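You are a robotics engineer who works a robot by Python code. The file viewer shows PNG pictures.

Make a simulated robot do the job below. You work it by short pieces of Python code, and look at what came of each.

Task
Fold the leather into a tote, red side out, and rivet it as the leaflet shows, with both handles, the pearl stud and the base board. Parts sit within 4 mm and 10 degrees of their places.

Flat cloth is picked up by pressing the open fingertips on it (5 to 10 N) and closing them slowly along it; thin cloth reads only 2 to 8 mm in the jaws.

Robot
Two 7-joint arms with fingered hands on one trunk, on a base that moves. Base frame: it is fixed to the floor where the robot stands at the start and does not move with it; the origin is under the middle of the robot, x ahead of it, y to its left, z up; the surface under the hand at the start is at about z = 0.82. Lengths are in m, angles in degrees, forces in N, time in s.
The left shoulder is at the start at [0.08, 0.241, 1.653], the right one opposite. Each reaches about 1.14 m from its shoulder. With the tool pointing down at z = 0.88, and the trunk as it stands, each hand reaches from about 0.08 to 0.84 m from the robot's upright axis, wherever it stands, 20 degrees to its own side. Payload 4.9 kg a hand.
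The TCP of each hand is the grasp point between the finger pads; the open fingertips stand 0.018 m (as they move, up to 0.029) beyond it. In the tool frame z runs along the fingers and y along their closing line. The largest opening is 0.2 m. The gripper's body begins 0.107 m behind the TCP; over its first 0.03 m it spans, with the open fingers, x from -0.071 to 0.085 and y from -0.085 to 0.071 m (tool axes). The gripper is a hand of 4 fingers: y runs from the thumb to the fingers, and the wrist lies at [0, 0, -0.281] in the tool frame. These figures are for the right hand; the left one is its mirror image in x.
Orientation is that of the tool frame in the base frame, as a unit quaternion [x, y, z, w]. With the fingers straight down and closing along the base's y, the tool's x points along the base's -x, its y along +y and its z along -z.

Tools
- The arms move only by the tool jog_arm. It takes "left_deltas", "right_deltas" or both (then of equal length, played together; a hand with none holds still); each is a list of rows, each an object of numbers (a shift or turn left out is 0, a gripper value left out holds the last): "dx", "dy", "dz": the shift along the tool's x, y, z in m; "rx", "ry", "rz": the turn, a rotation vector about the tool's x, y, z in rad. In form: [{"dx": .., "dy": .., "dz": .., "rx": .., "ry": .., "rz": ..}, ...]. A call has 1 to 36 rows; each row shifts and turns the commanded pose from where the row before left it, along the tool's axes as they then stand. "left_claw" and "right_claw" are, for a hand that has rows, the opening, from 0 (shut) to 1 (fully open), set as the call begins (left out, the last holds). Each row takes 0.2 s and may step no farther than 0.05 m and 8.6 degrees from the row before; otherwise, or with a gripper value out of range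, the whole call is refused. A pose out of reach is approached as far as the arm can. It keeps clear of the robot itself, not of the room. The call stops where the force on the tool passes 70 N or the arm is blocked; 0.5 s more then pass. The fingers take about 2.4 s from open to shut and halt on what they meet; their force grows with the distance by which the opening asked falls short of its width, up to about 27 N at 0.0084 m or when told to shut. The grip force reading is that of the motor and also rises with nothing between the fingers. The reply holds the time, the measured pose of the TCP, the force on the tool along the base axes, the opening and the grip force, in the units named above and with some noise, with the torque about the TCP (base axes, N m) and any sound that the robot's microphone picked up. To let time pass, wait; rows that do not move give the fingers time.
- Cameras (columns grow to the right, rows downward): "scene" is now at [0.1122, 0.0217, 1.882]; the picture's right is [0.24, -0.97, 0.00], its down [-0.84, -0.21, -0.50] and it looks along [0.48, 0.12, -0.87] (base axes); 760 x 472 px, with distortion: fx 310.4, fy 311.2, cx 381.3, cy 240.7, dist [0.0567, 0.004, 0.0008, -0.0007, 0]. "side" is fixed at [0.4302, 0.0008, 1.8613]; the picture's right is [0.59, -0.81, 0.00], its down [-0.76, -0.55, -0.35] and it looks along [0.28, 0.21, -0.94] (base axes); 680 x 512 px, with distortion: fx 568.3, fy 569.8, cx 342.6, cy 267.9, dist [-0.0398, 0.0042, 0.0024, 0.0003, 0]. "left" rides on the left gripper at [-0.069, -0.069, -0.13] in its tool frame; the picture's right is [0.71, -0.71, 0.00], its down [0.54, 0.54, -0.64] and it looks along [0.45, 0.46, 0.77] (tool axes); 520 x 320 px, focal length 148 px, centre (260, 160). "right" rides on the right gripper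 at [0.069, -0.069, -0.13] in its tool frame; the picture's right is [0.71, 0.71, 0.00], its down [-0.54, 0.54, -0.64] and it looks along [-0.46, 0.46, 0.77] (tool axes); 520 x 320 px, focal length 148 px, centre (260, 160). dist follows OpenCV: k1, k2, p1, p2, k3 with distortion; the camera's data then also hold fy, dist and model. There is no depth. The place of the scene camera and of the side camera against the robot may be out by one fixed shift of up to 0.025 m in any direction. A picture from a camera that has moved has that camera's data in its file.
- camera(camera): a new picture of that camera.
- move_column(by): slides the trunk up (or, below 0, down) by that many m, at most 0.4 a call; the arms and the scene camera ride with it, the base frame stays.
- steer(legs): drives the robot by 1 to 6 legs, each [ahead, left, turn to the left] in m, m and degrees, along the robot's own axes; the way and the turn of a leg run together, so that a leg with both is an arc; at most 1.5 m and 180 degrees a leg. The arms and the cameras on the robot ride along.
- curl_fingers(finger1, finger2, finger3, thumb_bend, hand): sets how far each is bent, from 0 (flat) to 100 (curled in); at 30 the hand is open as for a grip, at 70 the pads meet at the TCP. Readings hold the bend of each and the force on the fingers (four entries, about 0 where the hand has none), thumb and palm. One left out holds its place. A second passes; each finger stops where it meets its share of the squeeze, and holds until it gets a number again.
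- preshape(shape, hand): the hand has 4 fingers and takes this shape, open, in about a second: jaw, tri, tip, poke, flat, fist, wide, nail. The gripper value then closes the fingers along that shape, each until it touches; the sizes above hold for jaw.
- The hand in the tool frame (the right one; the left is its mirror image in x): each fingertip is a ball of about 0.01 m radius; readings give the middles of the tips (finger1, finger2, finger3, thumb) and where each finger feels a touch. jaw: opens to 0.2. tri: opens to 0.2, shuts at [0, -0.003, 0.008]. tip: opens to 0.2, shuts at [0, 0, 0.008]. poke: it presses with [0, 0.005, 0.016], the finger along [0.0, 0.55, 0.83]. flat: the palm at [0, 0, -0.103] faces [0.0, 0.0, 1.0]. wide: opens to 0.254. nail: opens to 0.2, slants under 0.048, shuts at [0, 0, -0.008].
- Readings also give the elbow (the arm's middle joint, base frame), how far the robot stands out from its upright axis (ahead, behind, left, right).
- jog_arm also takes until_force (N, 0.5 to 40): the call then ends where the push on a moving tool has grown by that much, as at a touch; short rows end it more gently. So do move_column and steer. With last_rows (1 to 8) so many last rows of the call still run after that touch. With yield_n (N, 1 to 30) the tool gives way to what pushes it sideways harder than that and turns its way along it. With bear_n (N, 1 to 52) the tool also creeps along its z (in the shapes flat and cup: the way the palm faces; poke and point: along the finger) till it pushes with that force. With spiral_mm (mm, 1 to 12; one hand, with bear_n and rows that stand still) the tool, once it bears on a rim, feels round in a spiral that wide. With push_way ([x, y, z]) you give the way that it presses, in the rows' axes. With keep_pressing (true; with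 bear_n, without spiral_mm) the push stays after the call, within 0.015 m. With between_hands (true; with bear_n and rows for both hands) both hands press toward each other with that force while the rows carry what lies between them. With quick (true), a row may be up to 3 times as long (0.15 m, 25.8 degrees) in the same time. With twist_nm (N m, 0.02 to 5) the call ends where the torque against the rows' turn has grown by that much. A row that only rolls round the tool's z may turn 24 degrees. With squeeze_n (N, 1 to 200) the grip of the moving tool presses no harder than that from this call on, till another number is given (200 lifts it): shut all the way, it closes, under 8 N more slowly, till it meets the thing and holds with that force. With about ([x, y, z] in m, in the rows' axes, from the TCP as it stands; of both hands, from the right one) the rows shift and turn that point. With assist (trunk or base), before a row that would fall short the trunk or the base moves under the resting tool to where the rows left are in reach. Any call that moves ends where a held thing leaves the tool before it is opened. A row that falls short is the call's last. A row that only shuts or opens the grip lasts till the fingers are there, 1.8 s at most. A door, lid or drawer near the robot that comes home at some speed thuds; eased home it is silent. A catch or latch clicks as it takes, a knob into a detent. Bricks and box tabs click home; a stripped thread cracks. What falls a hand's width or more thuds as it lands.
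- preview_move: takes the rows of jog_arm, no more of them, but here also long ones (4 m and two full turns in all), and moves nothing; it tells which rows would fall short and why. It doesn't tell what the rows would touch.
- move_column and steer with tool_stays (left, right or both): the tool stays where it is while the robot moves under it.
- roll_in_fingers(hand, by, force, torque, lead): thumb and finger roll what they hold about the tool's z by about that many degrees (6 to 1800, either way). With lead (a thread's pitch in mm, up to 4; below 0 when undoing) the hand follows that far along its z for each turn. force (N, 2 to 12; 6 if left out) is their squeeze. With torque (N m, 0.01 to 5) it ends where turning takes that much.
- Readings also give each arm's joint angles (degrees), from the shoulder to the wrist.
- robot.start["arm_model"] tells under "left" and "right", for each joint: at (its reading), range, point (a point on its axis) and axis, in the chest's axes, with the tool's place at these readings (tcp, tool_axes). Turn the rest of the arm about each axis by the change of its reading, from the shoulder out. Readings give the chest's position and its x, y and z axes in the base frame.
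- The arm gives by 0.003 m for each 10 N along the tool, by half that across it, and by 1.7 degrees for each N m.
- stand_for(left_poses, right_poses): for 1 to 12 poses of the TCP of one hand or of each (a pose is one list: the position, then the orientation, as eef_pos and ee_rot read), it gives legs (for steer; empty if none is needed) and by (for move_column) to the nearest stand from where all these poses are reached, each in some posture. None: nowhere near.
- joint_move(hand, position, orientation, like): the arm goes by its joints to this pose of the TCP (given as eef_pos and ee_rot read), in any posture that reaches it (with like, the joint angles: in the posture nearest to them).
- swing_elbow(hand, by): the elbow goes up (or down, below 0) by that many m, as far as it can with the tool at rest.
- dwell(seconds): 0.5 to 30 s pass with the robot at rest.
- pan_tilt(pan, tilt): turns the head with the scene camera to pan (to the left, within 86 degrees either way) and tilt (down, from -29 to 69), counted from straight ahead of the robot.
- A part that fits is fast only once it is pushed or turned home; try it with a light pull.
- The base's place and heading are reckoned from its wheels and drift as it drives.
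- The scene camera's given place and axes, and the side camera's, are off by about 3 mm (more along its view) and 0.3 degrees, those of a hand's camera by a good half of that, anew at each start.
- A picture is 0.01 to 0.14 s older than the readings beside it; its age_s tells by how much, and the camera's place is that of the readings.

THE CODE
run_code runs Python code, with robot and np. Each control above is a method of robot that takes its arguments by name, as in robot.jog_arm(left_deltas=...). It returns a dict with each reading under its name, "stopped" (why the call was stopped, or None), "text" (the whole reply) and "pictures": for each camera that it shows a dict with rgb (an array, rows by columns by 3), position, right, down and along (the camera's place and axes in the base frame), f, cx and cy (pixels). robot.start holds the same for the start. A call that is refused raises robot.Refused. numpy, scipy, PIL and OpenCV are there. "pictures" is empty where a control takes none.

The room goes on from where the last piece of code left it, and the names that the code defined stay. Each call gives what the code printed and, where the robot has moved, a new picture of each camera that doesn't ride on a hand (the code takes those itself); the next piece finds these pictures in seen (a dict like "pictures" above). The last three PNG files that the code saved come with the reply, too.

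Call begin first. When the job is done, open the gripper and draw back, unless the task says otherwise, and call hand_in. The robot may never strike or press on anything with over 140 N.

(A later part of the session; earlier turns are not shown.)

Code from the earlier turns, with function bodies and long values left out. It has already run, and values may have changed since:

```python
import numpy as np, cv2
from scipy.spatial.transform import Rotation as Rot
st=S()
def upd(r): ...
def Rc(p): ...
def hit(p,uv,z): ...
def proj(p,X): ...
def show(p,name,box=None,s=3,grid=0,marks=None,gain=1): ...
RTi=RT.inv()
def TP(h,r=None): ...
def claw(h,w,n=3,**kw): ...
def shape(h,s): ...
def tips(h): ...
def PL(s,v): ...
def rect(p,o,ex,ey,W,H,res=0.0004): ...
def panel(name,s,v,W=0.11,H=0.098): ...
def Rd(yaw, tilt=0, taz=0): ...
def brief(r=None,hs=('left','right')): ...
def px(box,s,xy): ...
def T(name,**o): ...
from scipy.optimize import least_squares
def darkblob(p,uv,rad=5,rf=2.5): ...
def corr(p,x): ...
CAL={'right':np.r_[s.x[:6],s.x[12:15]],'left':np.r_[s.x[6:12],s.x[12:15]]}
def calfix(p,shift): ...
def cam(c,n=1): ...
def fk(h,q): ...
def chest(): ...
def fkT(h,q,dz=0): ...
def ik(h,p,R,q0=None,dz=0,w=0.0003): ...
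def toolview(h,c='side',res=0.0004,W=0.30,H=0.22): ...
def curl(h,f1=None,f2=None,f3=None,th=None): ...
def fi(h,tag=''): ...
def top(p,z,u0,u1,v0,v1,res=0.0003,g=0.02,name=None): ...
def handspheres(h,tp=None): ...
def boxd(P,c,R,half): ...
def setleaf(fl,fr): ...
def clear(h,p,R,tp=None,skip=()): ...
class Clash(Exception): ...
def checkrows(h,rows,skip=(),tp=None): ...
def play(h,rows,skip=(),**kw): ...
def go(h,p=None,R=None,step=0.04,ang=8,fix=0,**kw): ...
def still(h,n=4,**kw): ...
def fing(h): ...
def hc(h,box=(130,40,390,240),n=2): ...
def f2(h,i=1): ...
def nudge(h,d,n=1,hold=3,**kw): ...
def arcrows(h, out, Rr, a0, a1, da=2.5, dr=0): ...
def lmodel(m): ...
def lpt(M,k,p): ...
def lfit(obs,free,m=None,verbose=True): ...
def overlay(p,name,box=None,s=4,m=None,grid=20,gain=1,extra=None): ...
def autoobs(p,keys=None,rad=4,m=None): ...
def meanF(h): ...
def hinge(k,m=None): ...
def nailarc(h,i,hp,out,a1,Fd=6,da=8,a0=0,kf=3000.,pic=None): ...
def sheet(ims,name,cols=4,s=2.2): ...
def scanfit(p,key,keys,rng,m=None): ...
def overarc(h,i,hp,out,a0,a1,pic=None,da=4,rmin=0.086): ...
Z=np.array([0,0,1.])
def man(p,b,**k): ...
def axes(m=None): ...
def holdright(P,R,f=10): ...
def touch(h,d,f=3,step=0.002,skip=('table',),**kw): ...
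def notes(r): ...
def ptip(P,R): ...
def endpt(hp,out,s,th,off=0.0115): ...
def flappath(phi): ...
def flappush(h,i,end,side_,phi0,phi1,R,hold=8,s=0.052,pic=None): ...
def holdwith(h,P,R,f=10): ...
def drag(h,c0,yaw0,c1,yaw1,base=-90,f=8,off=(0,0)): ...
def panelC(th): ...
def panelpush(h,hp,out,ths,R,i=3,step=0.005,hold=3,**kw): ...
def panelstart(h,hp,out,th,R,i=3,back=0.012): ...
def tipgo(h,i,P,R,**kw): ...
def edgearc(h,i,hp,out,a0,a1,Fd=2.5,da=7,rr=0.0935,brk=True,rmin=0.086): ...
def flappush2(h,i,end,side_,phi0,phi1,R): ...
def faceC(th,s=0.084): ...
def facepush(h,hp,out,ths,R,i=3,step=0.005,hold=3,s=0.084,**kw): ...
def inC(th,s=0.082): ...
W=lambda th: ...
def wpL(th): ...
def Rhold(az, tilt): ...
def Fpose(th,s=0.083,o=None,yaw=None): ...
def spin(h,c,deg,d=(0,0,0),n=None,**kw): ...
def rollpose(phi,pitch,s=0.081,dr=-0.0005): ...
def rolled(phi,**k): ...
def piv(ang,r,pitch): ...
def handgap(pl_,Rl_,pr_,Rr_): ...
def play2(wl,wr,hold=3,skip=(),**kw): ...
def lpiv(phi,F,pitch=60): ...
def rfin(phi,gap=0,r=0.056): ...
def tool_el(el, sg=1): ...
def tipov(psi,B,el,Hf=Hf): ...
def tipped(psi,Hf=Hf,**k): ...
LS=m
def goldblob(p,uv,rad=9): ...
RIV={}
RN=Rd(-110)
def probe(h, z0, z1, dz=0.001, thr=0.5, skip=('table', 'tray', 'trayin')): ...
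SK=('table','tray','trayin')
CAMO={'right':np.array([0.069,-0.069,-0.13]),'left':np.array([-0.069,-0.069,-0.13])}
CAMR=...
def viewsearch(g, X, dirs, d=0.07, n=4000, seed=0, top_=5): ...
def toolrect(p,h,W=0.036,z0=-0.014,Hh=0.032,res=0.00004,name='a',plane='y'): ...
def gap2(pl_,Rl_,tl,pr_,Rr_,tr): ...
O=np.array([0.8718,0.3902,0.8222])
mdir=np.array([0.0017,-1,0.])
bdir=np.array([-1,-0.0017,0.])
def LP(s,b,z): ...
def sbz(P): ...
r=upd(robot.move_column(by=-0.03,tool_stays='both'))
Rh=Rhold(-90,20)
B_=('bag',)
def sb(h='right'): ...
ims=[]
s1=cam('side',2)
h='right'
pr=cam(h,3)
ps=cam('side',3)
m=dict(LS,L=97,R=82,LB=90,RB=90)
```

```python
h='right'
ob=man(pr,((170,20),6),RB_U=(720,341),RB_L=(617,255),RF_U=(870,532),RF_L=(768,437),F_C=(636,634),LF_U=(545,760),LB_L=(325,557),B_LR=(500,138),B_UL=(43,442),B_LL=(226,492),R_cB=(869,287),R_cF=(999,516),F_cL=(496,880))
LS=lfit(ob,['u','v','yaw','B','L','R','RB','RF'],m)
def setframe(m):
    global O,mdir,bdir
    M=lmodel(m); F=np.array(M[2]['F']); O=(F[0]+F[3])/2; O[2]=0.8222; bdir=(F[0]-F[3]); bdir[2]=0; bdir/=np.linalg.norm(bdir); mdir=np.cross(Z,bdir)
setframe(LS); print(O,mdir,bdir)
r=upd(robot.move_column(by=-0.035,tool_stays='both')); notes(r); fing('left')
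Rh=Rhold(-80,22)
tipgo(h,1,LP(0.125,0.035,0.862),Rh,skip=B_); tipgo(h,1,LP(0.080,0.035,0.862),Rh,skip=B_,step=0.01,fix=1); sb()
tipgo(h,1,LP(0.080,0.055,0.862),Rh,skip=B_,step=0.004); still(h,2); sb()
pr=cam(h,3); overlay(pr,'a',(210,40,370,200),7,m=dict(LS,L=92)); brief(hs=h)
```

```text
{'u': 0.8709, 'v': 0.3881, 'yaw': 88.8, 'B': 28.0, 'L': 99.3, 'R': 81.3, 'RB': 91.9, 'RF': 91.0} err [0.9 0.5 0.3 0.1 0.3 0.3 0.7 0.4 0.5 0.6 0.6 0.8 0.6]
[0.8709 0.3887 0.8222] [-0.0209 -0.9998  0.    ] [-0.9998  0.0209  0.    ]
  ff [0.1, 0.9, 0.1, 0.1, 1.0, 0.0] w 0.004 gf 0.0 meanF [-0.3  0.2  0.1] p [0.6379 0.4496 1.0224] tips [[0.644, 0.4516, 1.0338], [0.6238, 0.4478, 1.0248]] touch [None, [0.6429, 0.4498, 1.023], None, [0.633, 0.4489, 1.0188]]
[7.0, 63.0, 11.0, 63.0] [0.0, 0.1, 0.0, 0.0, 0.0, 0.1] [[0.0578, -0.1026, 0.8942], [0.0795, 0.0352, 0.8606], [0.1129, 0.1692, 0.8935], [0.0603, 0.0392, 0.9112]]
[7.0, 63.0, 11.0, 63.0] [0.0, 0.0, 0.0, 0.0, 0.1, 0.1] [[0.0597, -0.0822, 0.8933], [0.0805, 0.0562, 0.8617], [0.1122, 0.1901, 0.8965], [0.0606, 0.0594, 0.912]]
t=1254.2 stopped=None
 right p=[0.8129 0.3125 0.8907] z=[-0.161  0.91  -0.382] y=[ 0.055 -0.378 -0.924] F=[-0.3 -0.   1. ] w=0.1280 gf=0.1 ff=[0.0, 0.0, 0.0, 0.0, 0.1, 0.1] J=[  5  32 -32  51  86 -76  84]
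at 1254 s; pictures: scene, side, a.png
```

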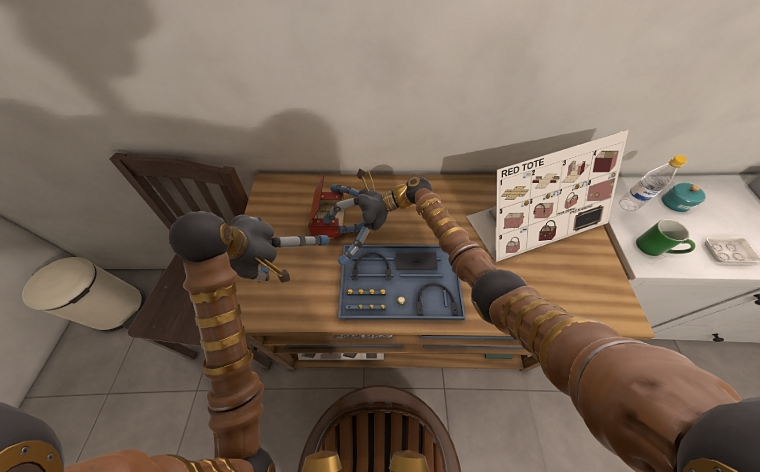

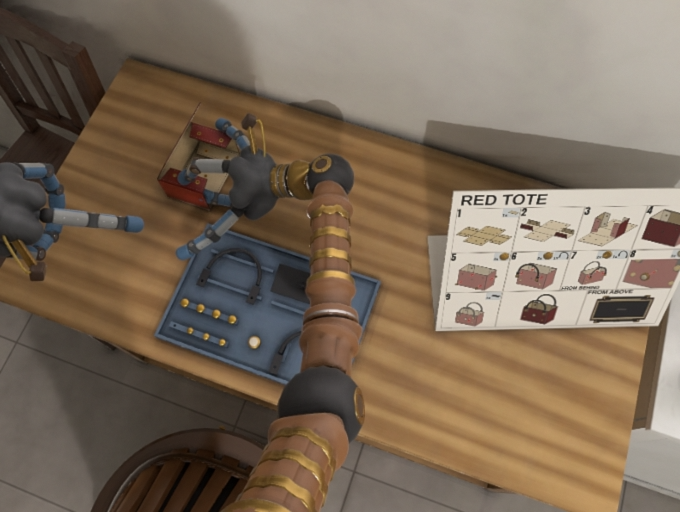

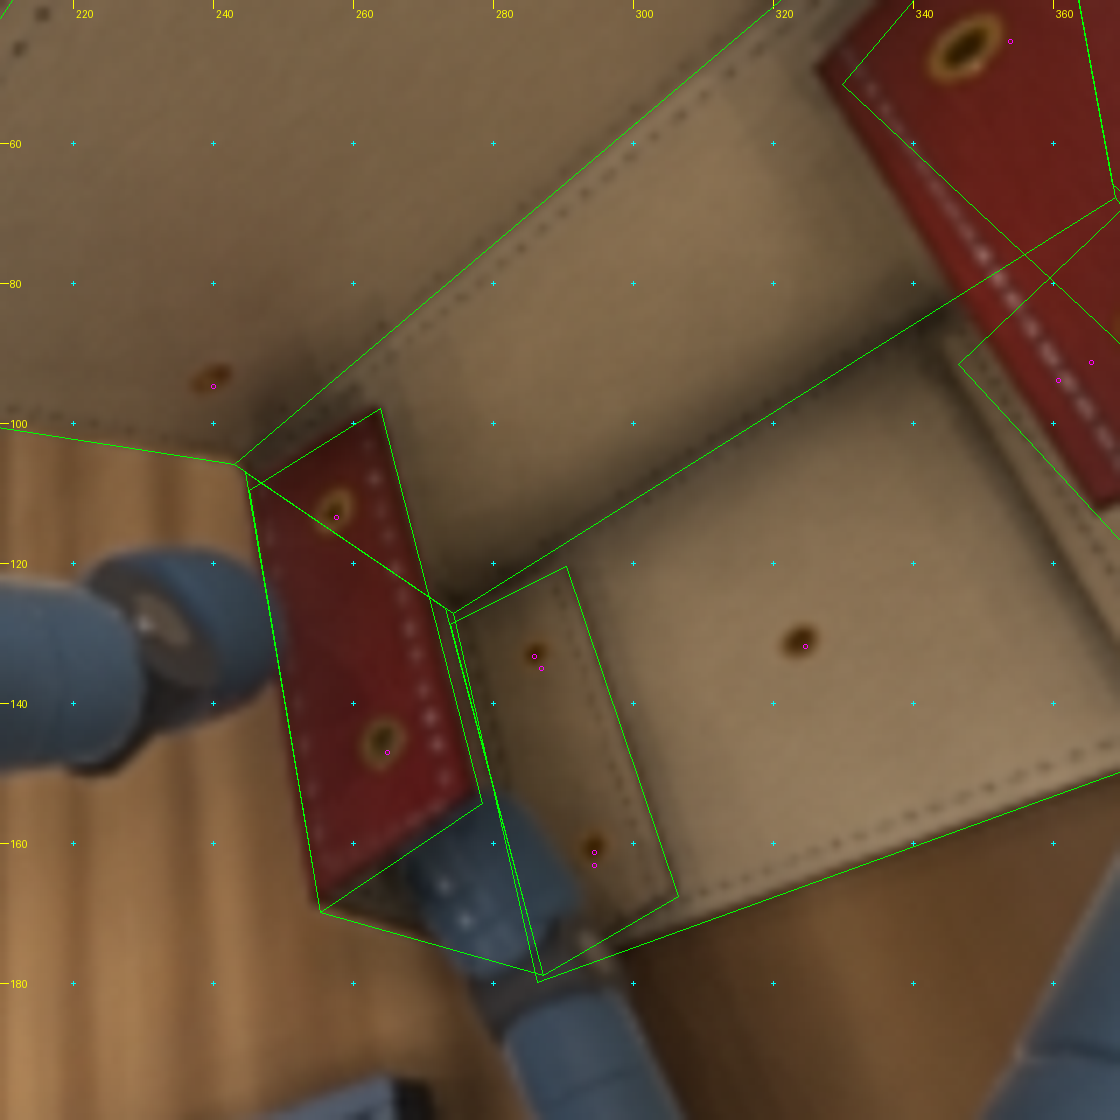

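```python
h='right'
p,R=TP(h); go(h,p-bdir*0.004,R,skip=B_,step=0.004); go(h,p-bdir*0.004+mdir*0.07+Z*0.005,R,skip=B_,step=0.015)
go(h,(0.84,0.12,0.97),Rhold(-105,25))
r=upd(robot.move_column(by=0.05,tool_stays='both')); notes(r)
h='left'; print(st.r['left_touch'])
go(h,(0.60,0.36,0.92),Rd(-100,10,0),step=0.03,ang=5); go(h,(0.5594,0.2551,0.875),RN,step=0.02,ang=5,skip=SK); 
go(h,(0.5594,0.2551,0.853),RN,step=0.008,fix=3,skip=SK); still(h,2); fing(h); print(st.r['left_touch']); brief(hs=h)
pl=cam(h,3); show(pl,'a',(220,115,300,185),12,grid=10,marks=proj(pl,[[0.5594,0.2551,0.837]]))
```

```text
[None, [0.0002, 0.006, 0.0018], None, [-0.0022, -0.0054, 0.0023]]
  ff [0.0, 0.8, 0.1, 0.1, 0.9, 0.0] w 0.0043 gf 0.0 meanF [-0.1  0.4 -0.4] p [0.5574 0.2558 0.854 ] tips [[0.5688, 0.2517, 0.8616], [0.5462, 0.2599, 0.8623]] touch [None, [0.5634, 0.2548, 0.8525], None, [0.5521, 0.2565, 0.8532]]
[None, [0.0011, 0.006, 0.0015], None, [-0.0012, -0.0052, 0.0008]]
t=1267.0 stopped=None
 left p=[0.5574 0.2558 0.854 ] z=[ 0.  0. -1.] y=[ 0.939 -0.343  0.   ] F=[ 0.2 -1.1 -0.7] w=0.0043 gf=0.0 ff=[0.0, 0.8, 0.1, 0.1, 0.9, 0.0] J=[   1  -10  -22  113   -4 -103   -1]
at 1267 s; pictures: scene, side, a.png
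```

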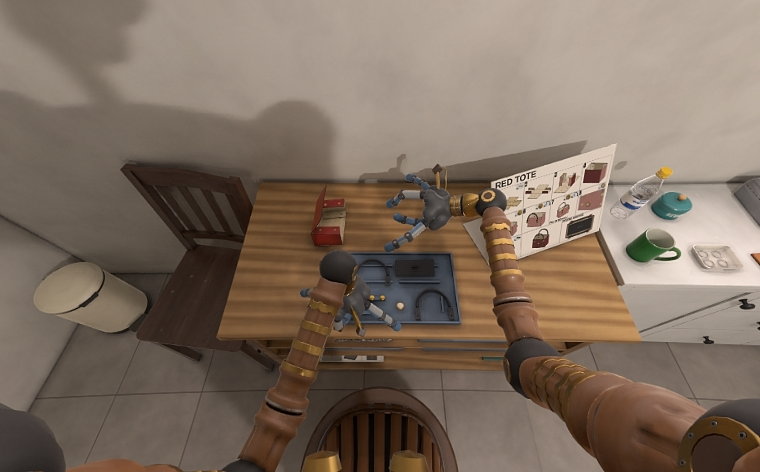

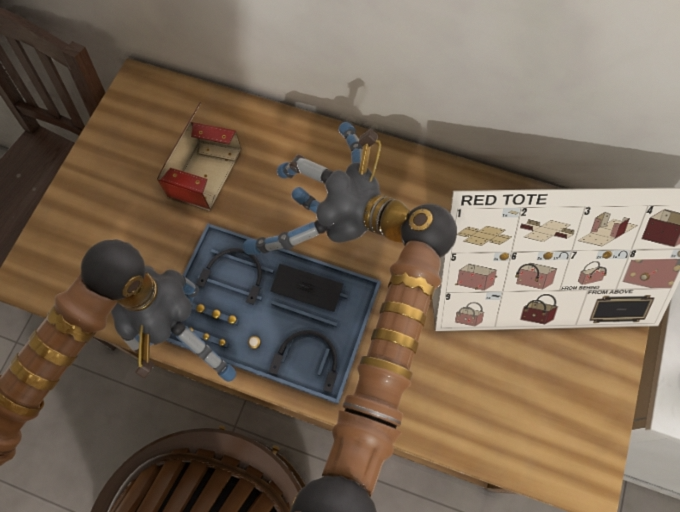

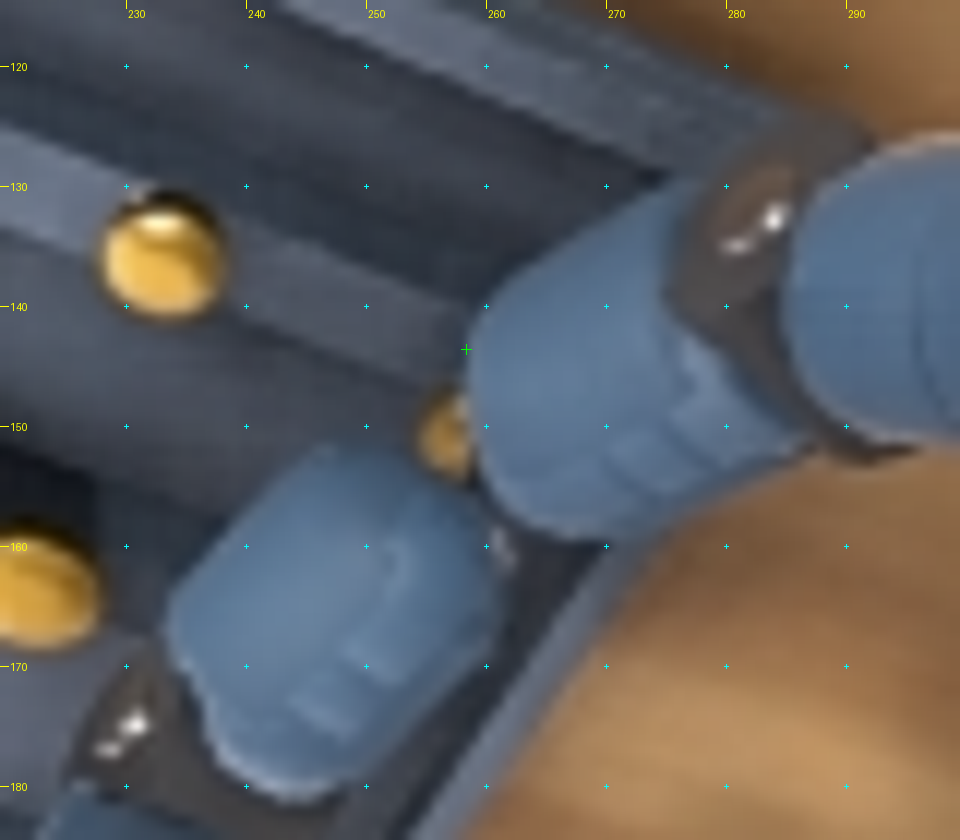

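```python
h='left'
def avgP(h,n=4):
    Ps=[];Rs=[]
    for i in range(n):
        r=upd(robot.camera(camera=h)); p,R=TP(h); Ps.append(p); Rs.append(R.as_quat())
    return np.array(Ps),Rot.from_quat(Rs).mean()
t0=st.r['t']; Ps,Rm=avgP(h,6); print(Ps,st.r['t']-t0, (RN.inv()*Rm).as_rotvec(degrees=True))
prevm=Ps.mean(0)
for d in [(0.001,0,0),(0.001,0,0),(-0.001,0,0),(0.001,0,0),(0,-0.0007,0),(0,0.0005,0),(0,-0.0005,0)]:
    nudge(h,d,hold=3,skip=SK); p1=TP(h)[0]; Ps,_=avgP(h,3); print(d,((p1-prevm)*1000).round(2),((Ps.mean(0)-prevm)*1000).round(2)); prevm=Ps.mean(0)
print(prevm); fing(h)
```

```text
[[0.5574 0.2558 0.854 ]
 [0.5574 0.2558 0.854 ]
 [0.5574 0.2558 0.854 ]
 [0.5574 0.2558 0.854 ]
 [0.5574 0.2558 0.854 ]
 [0.5574 0.2558 0.854 ]] 0.0 [-0.     -0.      0.0408]
(0.001, 0, 0) [1.98 1.7  0.1 ] [1.98 1.7  0.1 ]
(0.001, 0, 0) [0. 0. 0.] [0. 0. 0.]
(-0.001, 0, 0) [-0.52 -0.68 -0.9 ] [-0.52 -0.68 -0.9 ]
(0.001, 0, 0) [-0.77 -1.86 -0.8 ] [-0.77 -1.86 -0.8 ]
(0, -0.0007, 0) [0. 0. 0.] [0. 0. 0.]
(0, 0.0005, 0) [0. 0. 0.] [0. 0. 0.]
(0, -0.0005, 0) [0. 0. 0.] [0. 0. 0.]
[0.5581 0.255  0.8524]
  ff [0.1, 1.4, 0.0, 0.0, 1.4, 0.0] w 0.0057 gf 2.2 meanF [ 0.3 -0.  -0.2] p [0.5581 0.255  0.8524] tips [[0.5695, 0.2498, 0.8615], [0.5468, 0.2591, 0.8607]] touch [None, [0.563, 0.2526, 0.8523], None, [0.5531, 0.2571, 0.8528]]
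at 1274 s; pictures: scene, side
```

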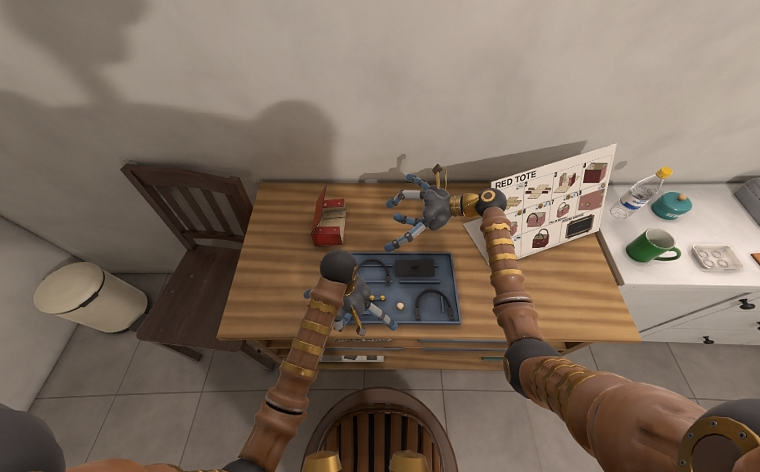

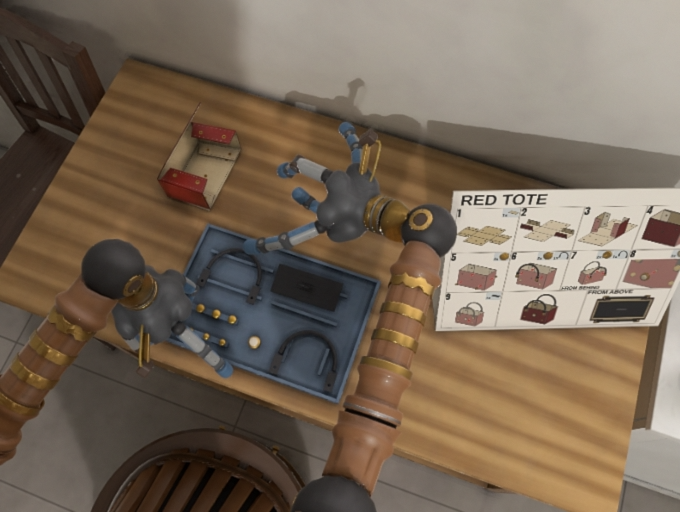

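```python
h='left'; print(st.r['left_fingertips'],st.r['left_bend'],st.r['left_touch'])
def feat(p): 
    return np.array([goldblob(p,proj(p,RIV[k]-[0,0,0.003])[0],10)[0] for k in('s1','s2','l1','l2')])
def est(p): 
    return (hit(p,feat(p),0.841)-p['position']).mean(0)
p0=cam(h,2); e0=est(p0); c0=p0['position']; t0=TP(h)[0]
for d in [(0.001,0,0),(0.001,0,0),(-0.001,0,0),(-0.0005,0,0),(-0.0005,0,0),(0,0.0005,0),(0,0.0005,0),(0,-0.001,0),(0,0,0),(0,0,0)]:
    nudge(h,d,hold=3,skip=SK); p=cam(h,2); e=est(p)
    print(d,'vis',((e0-e)*1000)[:2].round(2),'cam',((p['position']-c0)*1000).round(2),'tcp',((TP(h)[0]-t0)*1000).round(2),st.r['left_finger forces'][1])
print(st.r['text'])
```

```text
[[-0.1342, -0.0008, -0.0035], [-0.0009, 0.0125, -0.0091], [0.1352, 0.0001, -0.0044], [0.0, -0.012, -0.0083]] [13.0, 74.0, 12.0, 64.0] [None, [-0.0006, 0.0054, 0.0001], None, [0.0003, -0.0054, -0.0004]]
(0.001, 0, 0) vis [ 0.2  -0.55] cam [1.63 0.55 1.3 ] tcp [1.05 0.73 3.3 ] 1.4
(0.001, 0, 0) vis [0.41 0.81] cam [2.62 0.05 0.7 ] tcp [2.45 0.51 2.1 ] 1.4
(-0.001, 0, 0) vis [ 0.2  -0.31] cam [2.59 0.27 0.2 ] tcp [ 1.96 -0.07  1.6 ] 1.4
(-0.0005, 0, 0) vis [ 0.19 -0.27] cam [2.49 0.3  0.2 ] tcp [1.99 0.03 1.6 ] 1.3
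(-0.0005, 0, 0) vis [ 0.22 -0.27] cam [2.49 0.3  0.2 ] tcp [1.99 0.03 1.6 ] 1.4
(0, 0.0005, 0) vis [-0.76  0.37] cam [1.29 0.14 0.9 ] tcp [1.46 1.02 2.7 ] 1.3
(0, 0.0005, 0) vis [-0.87  0.89] cam [1.15 0.7  0.4 ] tcp [0.99 0.85 1.4 ] 1.4
(0, -0.001, 0) vis [-0.93  0.42] cam [1.1  0.19 0.8 ] tcp [0.84 0.37 1.9 ] 1.3
(0, 0, 0) vis [-0.91  0.44] cam [1.1  0.19 0.8 ] tcp [0.94 0.34 1.9 ] 1.4
(0, 0, 0) vis [-0.92  0.44] cam [1.1  0.19 0.8 ] tcp [0.84 0.37 1.9 ] 1.4
t: 1282.9
left_eef_pos: [0.4613, 0.406, 0.8543]
left_ee_rot: [0.727, 0.687, 0.0, 0.0]
left_ft_force: [-0.3, 1.0, -0.2]
left_mean force: [0.16, 0.02, -0.13]
left_ft_torque: [0.01, -0.04, 0.0]
left_gripper_width: 0.0057
left_gripper_force: 2.4
left_shape: nail
left_bend: [13.0, 74.0, 12.0, 64.0]
left_finger forces: [0.1, 1.4, 0.1, 0.0, 1.3, 0.0]
left_fingertips: [[-0.1342, -0.0008, -0.0035], [-0.0009, 0.0125, -0.0091], [0.1352, 0.0001, -0.0044], [0.0, -0.012, -0.0083]]
left_touch: [-, [-0.0009, 0.0048, 0.0002], -, [-0.0001, -0.0054, -0.0004]]
left_joint angles: [1.1, -10.3, -21.5, 113.0, -3.8, -103.2, -1.2]
left_elbow: [0.0485, 0.4228, 1.0796]
right_eef_pos: [0.7721, 0.3559, 0.97]
right_ee_rot: [0.842, 0.012, -0.011, -0.54]
right_ft_force: [0.3, -0.5, 0.6]
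right_mean force: [-0.07, 0.2, 0.34]
right_ft_torque: [0.01, 0.0, 0.01]
right_gripper_width: 0.1279
right_gripper_force: 0.0
right_shape: fingers
right_bend: [7.0, 63.0, 11.0, 63.0]
right_finger forces: [0.0, 0.1, 0.1, 0.0, 0.0, 0.1]
right_fingertips: [[0.1394, -0.0004, -0.0098], [-0.0001, 0.028, 0.0083], [-0.1379, -0.0007, -0.0097], [0.0, -0.0262, 0.0077]]
right_joint angles: [28.7, 15.8, -29.7, 79.5, 71.6, -77.1, 99.8]
right_elbow: [0.3829, -0.0192, 1.1062]
left joints allow a turn about the tool's z of: [170.0, -180.0]
trunk travel left (down, up): [-0.546, 0.294]
robot x, y, heading: [0.0741, 0.1991, 16.8]
stands out: [0.858, 0.3, 0.32, 0.359]
chest position: [0.0802, 0.1984, 1.5267]
chest axes: [[0.9556, 0.2947, -0.0029], [-0.2947, 0.9556, 0.0005], [0.0029, 0.0003, 1.0]]
head pan, tilt: [0.0, 58.0]
at 1283 s; pictures: scene, side
```

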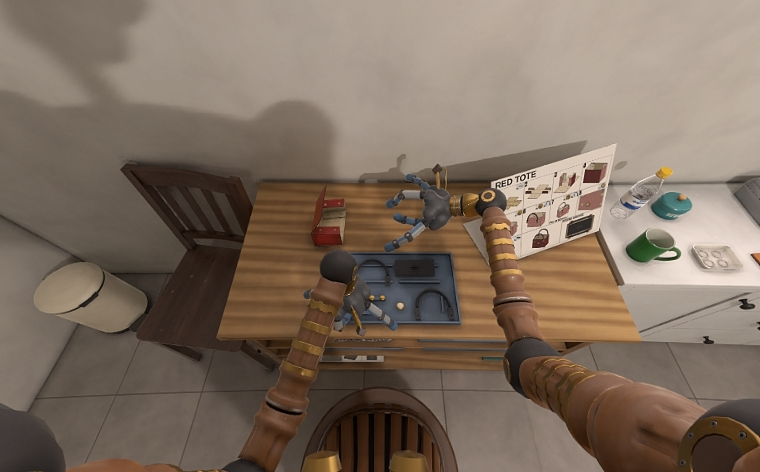

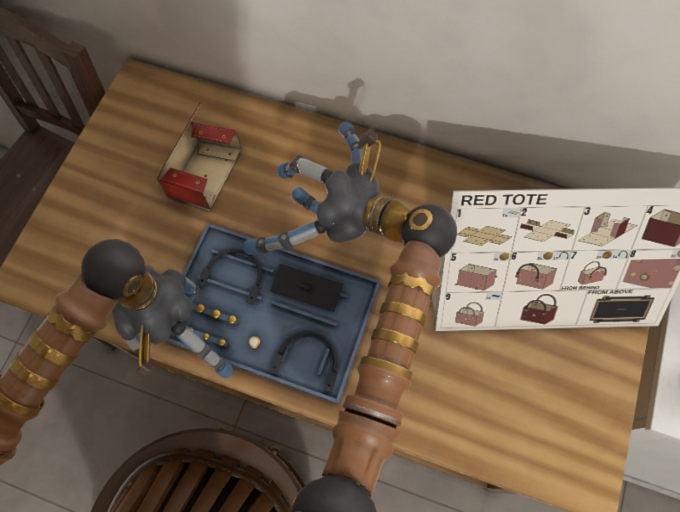

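```python
h='left'
def cmd(h,ds,hold=3,R=None,**kw):
    # plain world-frame steps of the commanded pose, with a fixed nominal orientation
    R=R or TP(h)[1]; rows=[]
    for d in ds:
        e=R.inv().apply(np.array(d,float)); rows.append(dict(dx=float(e[0]),dy=float(e[1]),dz=float(e[2])))
    return play(h,rows+[dict(dx=0)]*hold,**kw)
pref=cam(h,2); F0=feat(pref); X0=hit(pref,F0,0.841)
def vis():
    p=cam(h,2); F=feat(p)
    def f(x): return (proj(pref,X0-x/1000)-F).ravel()
    J=hit(pref,F,0.841); return ((X0-J).mean(0)*1000)[:2],least_squares(f,np.zeros(3)).x
tot=np.zeros(3)
for d in [(0,0),(0,0),(0.5,0),(0.5,0),(0.5,0),(-0.5,0),(-1,0),(0,0.5),(0,0.5),(0,-1),(0,0)]:
    dd=np.r_[d,0]/1000; tot+=dd
    cmd(h,[(0,0,0.006),dd,(0,0,-0.003),(0,0,-0.003)],R=RN,skip=SK); v=vis()
    print(tot[:2]*1000,'vis',v[0].round(2),v[1].round(2),'tcp',TP(h)[0])
```

```text
[0. 0.] vis [-0.53  0.64] [-0.54  0.64  0.02] tcp [0.5588 0.2559 0.854 ]
[0. 0.] vis [ 0.81 -0.75] [ 0.41 -0.72  0.53] tcp [0.5588 0.2552 0.8541]
[0.5 0. ] vis [ 1.37 -0.35] [ 0.96 -0.32  0.53] tcp [0.5598 0.2548 0.8541]
[1. 0.] vis [ 1.8  -0.48] [ 1.53 -0.45  0.38] tcp [0.5603 0.2546 0.854 ]
[1.5 0. ] vis [ 2.29 -0.21] [ 1.93 -0.18  0.5 ] tcp [0.5603 0.2561 0.8541]
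[1. 0.] vis [0.8 0.3] [0.63 0.32 0.22] tcp [0.5579 0.2552 0.8537]
[0. 0.] vis [-0.8 -0.4] [-0.74 -0.4  -0.08] tcp [0.5575 0.2548 0.8541]
[0.  0.5] vis [0.47 0.24] [0.33 0.25 0.19] tcp [0.559  0.2565 0.8542]
[0. 1.] vis [0.34 0.5 ] [ 0.44  0.5  -0.13] tcp [0.559  0.2567 0.854 ]
[0. 0.] vis [ 0.43 -1.34] [-0.12 -1.31  0.72] tcp [0.559  0.2545 0.8533]
[0. 0.] vis [ 1.12 -0.24] [ 0.38 -0.2   0.97] tcp [0.5592 0.256  0.8544]
at 1300 s; pictures: scene, side
```

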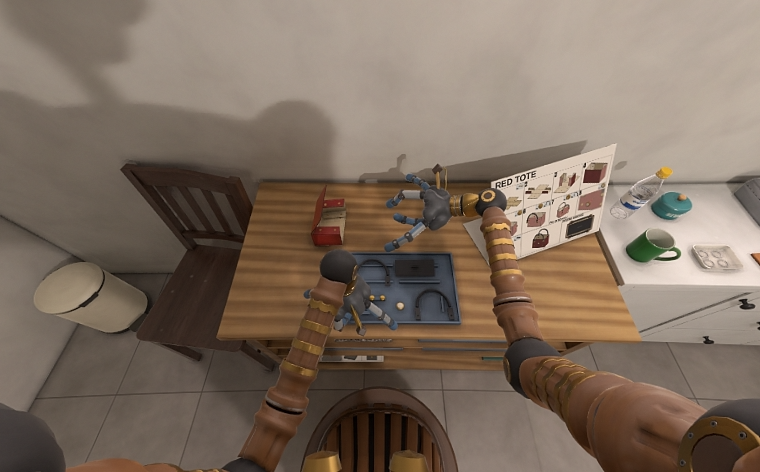

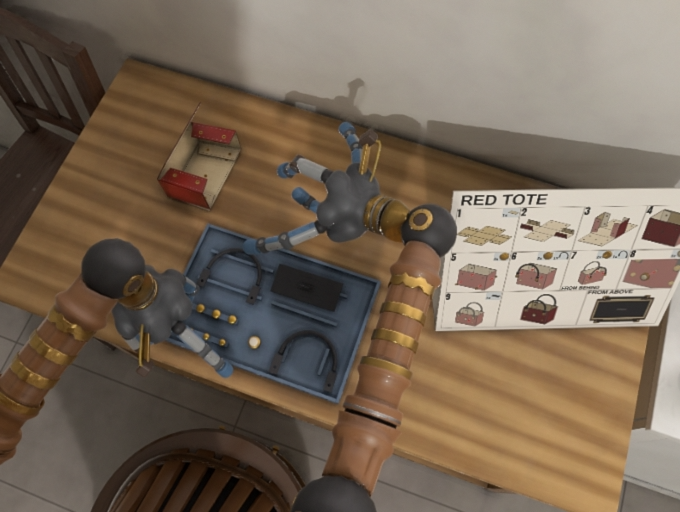

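```python
h='left'
def tl(h):
    ff=st.r[h+'_finger forces']; print('z %.4f'%TP(h)[0][2],TP(h)[0][:2],'F',meanF(h).round(1),'ff',ff[1],ff[4],'w',st.r[h+'_gripper_width'],'touch',st.r[h+'_touch'][1] if st.r.get(h+'_touch') else None,st.r[h+'_touch'][3] if st.r.get(h+'_touch') else None)
cmd(h,[(0.0004,-0.0002,-0.004)],R=RN,skip=SK); tl(h)
for i in range(8):
    cmd(h,[(0,0,-0.0012)],R=RN,skip=SK); tl(h)
    if meanF(h)[2]>1.5: break
pl=cam(h,3); show(pl,'a',(220,115,300,185),12,grid=10)
```

```text
z 0.8501 [0.5593 0.2563] F [-0.2 -0.1  0.1] ff 1.4 1.4 w 0.0057 touch [-0.0008, 0.0049, 0.0005] [0.0003, -0.0051, 0.0005]
z 0.8485 [0.5597 0.2546] F [ 0.   0.2 -0.5] ff 1.5 1.5 w 0.0057 touch [-0.0001, 0.0049, -0.0006] [0.0001, -0.0045, 0.0004]
z 0.8474 [0.5591 0.2553] F [-0.1  0.   0.4] ff 1.3 1.7 w 0.0057 touch [-0.0016, 0.0053, 0.0004] [-0.0006, -0.0048, 0.0001]
z 0.8472 [0.5601 0.2563] F [-0.4  0.1  0.3] ff 1.4 1.6 w 0.0057 touch [-0.0015, 0.0045, 0.0005] [0.001, -0.0052, -0.0003]
z 0.8467 [0.5599 0.2559] F [0.1 0.6 0. ] ff 1.2 1.7 w 0.0057 touch [-0.0006, 0.0055, 0.0003] [0.0006, -0.0048, 0.0005]
z 0.8441 [0.5605 0.2555] F [-0.3  0.9 -0. ] ff 1.4 1.8 w 0.0057 touch [-0.0012, 0.0055, 0.0002] [0.0002, -0.0044, -0.0003]
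z 0.8424 [0.5587 0.2559] F [ 0.1 -0.3  0.1] ff 1.5 1.5 w 0.0057 touch [-0.0007, 0.0045, 0.0] [0.0009, -0.0051, -0.0001]
z 0.8419 [0.5592 0.256 ] F [-0.7  0.2  0.5] ff 2.3 2.6 w 0.0055 touch [-0.0005, 0.0055, -0.0001] [-0.0003, -0.0061, 0.0003]
z 0.8426 [0.5594 0.2549] F [-0.4  0.6  3.4] ff 3.1 4.5 w 0.0056 touch [-0.0008, 0.0044, 0.0006] [0.0003, -0.0061, -0.0006]
at 1308 s; pictures: scene, side, a.png
```

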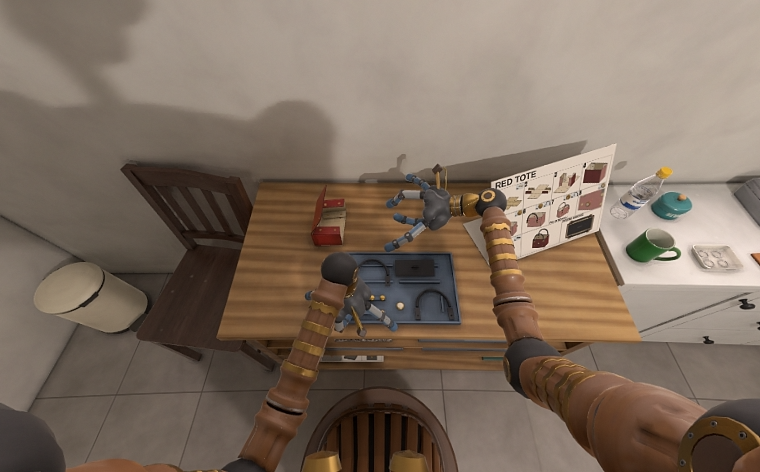

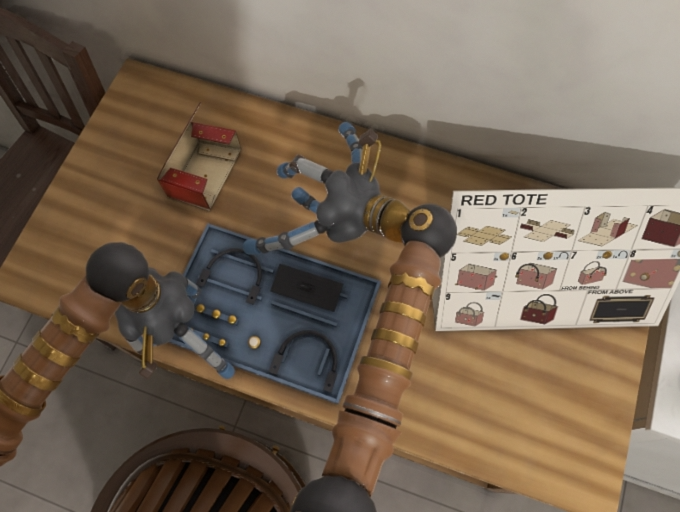

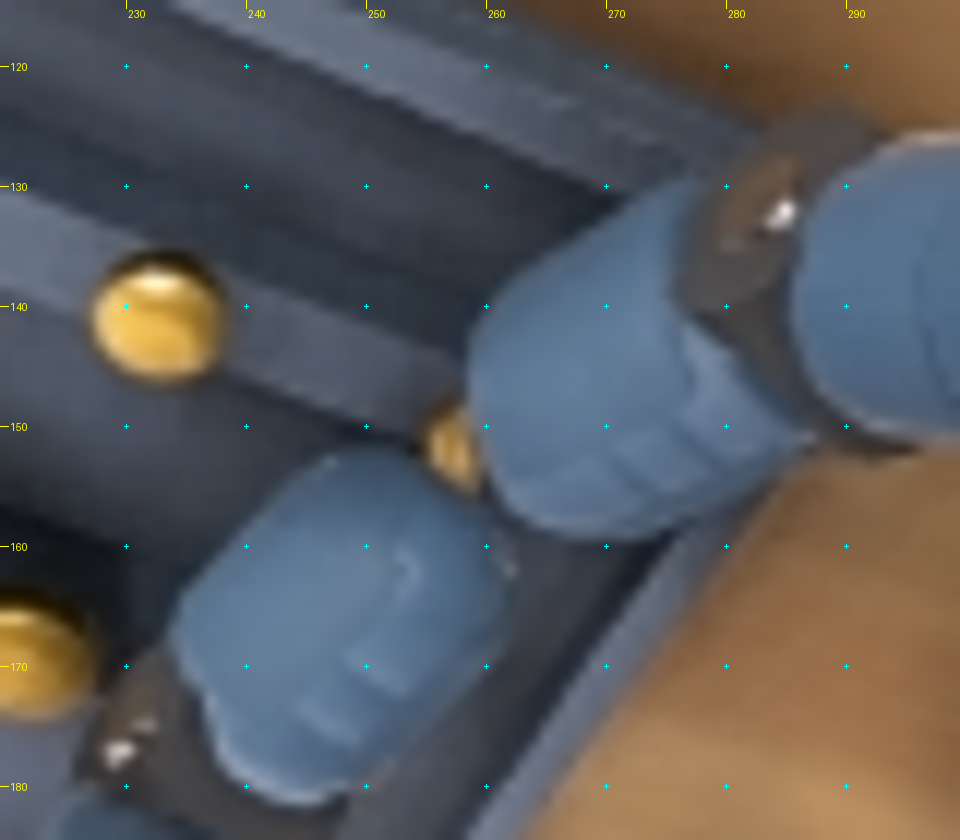

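```python
h='left'
cmd(h,[(0,0,0.0008)],R=RN,skip=SK); tl(h)
pl=cam(h,4); show(pl,'a',(140,90,300,200),7,grid=10)
ks=('s1','s2','s3','l1','l2','l3'); G={}
for k in ks:
    g=goldblob(pl,proj(pl,RIV[k]-[0,0,0.003])[0],12); G[k]=g; print(k,g)
def camtcp(p,h):
    # tool pose implied by the picture's own pose data
    Rcam=Rot.from_matrix(Rc(p)); U,_,Vt=np.linalg.svd(CAMR[h]); R=Rcam*Rot.from_matrix(U@Vt).inv()
    return p['position']-R.apply(CAMO[h]),R
for z in (0.839,0.841,0.843):
    X={k:hit(pl,G[k][0],z)[0] for k in ks}; s0=(4*X['s1']+X['s2']-2*X['s3'])/3
    pc,Rcc=camtcp(pl,h); print(z,'spacing',np.linalg.norm(X['s1']-X['s3'])/2,np.linalg.norm(X['l1']-X['l3'])/2,'s0',s0,'px',proj(pl,s0)[0],'tool',Rcc.inv().apply(s0-pc))
print(pc,TP(h)[0],(Rcc.inv()*TP(h)[1]).as_rotvec(degrees=True),CAL)
```

```text
z 0.8428 [0.5593 0.2548] F [0.2 0.3 2.1] ff 2.6 3.5 w 0.0055 touch [-0.0006, 0.005, 0.0002] [0.0002, -0.0058, 0.0003]
s1 (array([232.8931, 141.1304]), np.float64(11.350591457403851))
s2 (array([201.8328, 129.6245]), np.float64(12.47930734517824))
s3 (array([167.3857, 116.3361]), np.float64(13.569903063667143))
l1 (array([221.4977, 168.9127]), np.float64(12.517509395801186))
l2 (array([194.7105, 160.577 ]), np.float64(13.195283541573993))
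l3 (array([165.7281, 151.3267]), np.float64(13.410633306963609))
0.839 spacing 0.032874226586467416 0.03255627071337083 s0 [0.5609 0.2568 0.839 ] px [260.297  151.5582] tool [0.003  0.0025 0.0054]
0.841 spacing 0.03238769985163145 0.0320744496111481 s0 [0.5595 0.2561 0.841 ] px [260.297  151.5582] tool [0.0019 0.0014 0.0034]
0.843 spacing 0.03190117311679549 0.031592628508925344 s0 [0.5581 0.2555 0.843 ] px [260.297  151.5582] tool [0.0008 0.0004 0.0014]
[0.5575 0.2548 0.8444] [0.5593 0.2548 0.8428] [ 0.0231 -0.2219  0.2689] {'right': array([ 0.0003,  0.0008,  0.0005,  0.0019,  0.0032, -0.004 , -0.0005, -0.0004, -0.    ]), 'left': array([-0.0012,  0.0007, -0.0031,  0.0001,  0.0028, -0.0009, -0.0005, -0.0004, -0.    ]), 'side': array([-0.002 ,  0.0067,  0.0072,  0.0024,  0.0032, -0.0079])}
at 1309 s; pictures: scene, side, a.png
```

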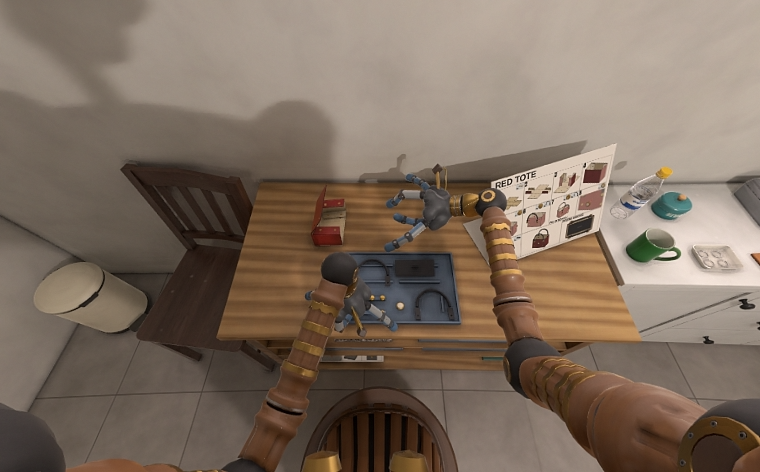

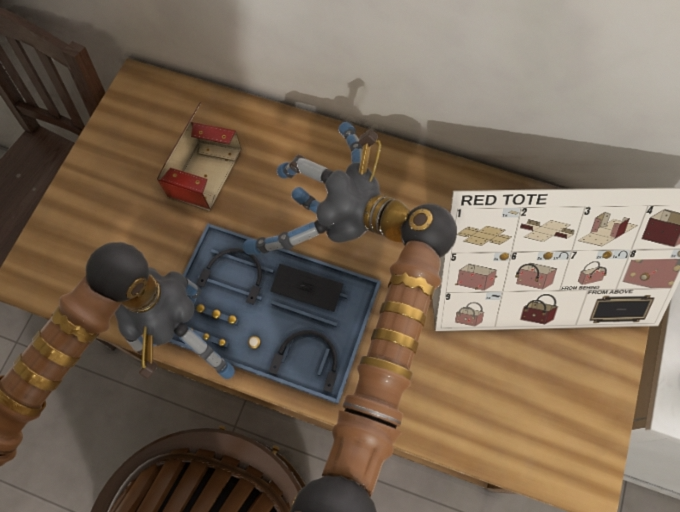

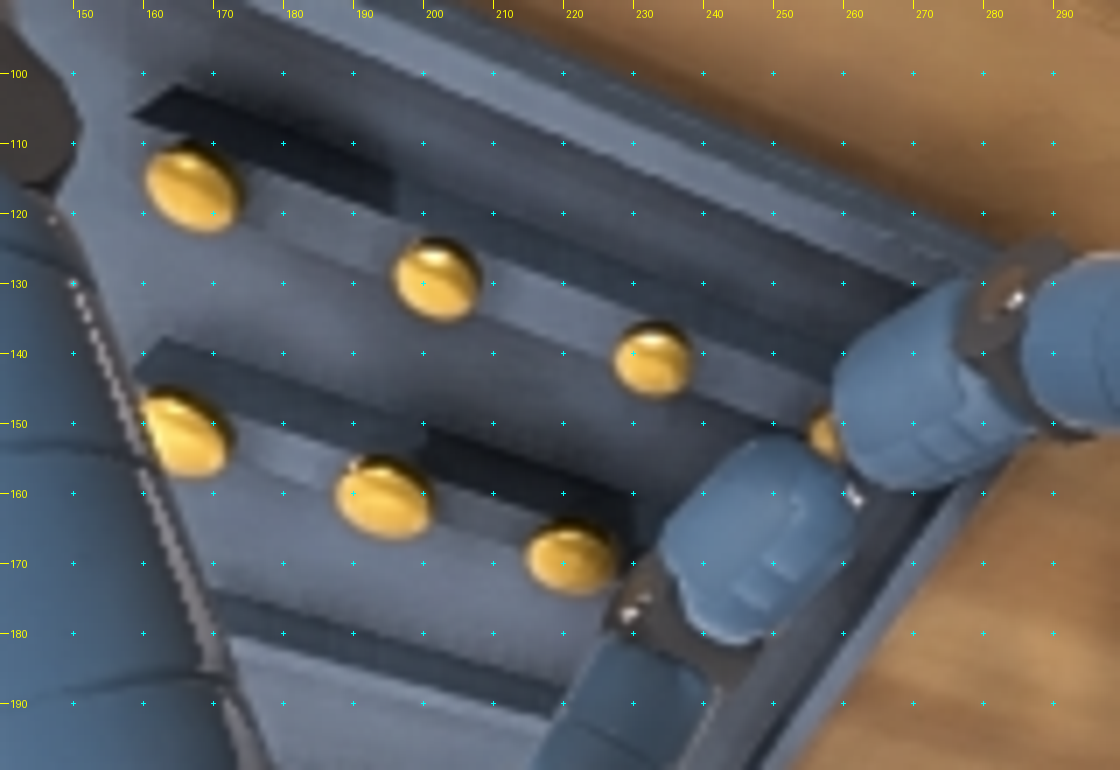

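```python
h='left'; RIVC={'left':np.array([0.0700,0.0696,0.132])}
claw(h,0,n=6,squeeze_n=4,skip=SK); tl(h); print(st.r['left_fingertips'],st.r['left_gripper_force'])
cmd(h,[(0,0,0.004)]*3+[(0,0,0.015)]*2,R=RN,skip=SK); tl(h)
go(h,(0.62,0.47,0.94),Rd(-100,12,0),step=0.03,ang=5); tl(h)
r=upd(robot.move_column(by=-0.04,tool_stays='both')); notes(r)
h='right'
shape(h,'tip'); claw(h,0.030,n=8)
go(h,ptip(LP(0.13,0.01,0.90),Rhold(-92,25)),Rhold(-92,25),skip=B_)
pr=cam(h,3); ps=cam('side',3); m=dict(LS,L=92,R=88)
overlay(pr,'a',(170,20,370,190),6,m=m); overlay(ps,'b',(145,95,255,220),8,m=m); sb()
```

```text
z 0.8428 [0.5593 0.2548] F [0.2 1.1 1.8] ff 3.0 4.1 w 0.0054 touch [-0.0009, 0.0045, 0.0001] [0.0001, -0.0057, 0.0001]
[[-0.1268, 0.0, 0.0002], [0.0005, 0.0112, -0.0094], [0.127, -0.0002, 0.0013], [0.0, -0.012, -0.0083]] 4.1
z 0.8841 [0.5593 0.2566] F [-0.4 -0.1  0. ] ff 3.1 3.2 w 0.0047 touch [-0.0006, 0.0047, 0.0007] [0.0002, -0.0058, 0.0003]
z 0.9390 [0.6217 0.4674] F [-0.3  0.1 -0.3] ff 3.1 3.1 w 0.0047 touch [-0.0007, 0.0042, 0.0002] [0.0005, -0.0044, 0.0009]
[0.0, 64.0, 0.0, 64.0] [0.1, 0.1, 0.0, 0.1, 0.0, 0.0] [[0.1468, -0.1309, 0.9034], [0.1415, 0.0083, 0.8745], [0.1489, 0.1551, 0.9061], [0.1199, 0.0076, 0.9203]]
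at 1322 s; pictures: scene, side, a.png, b.png
```

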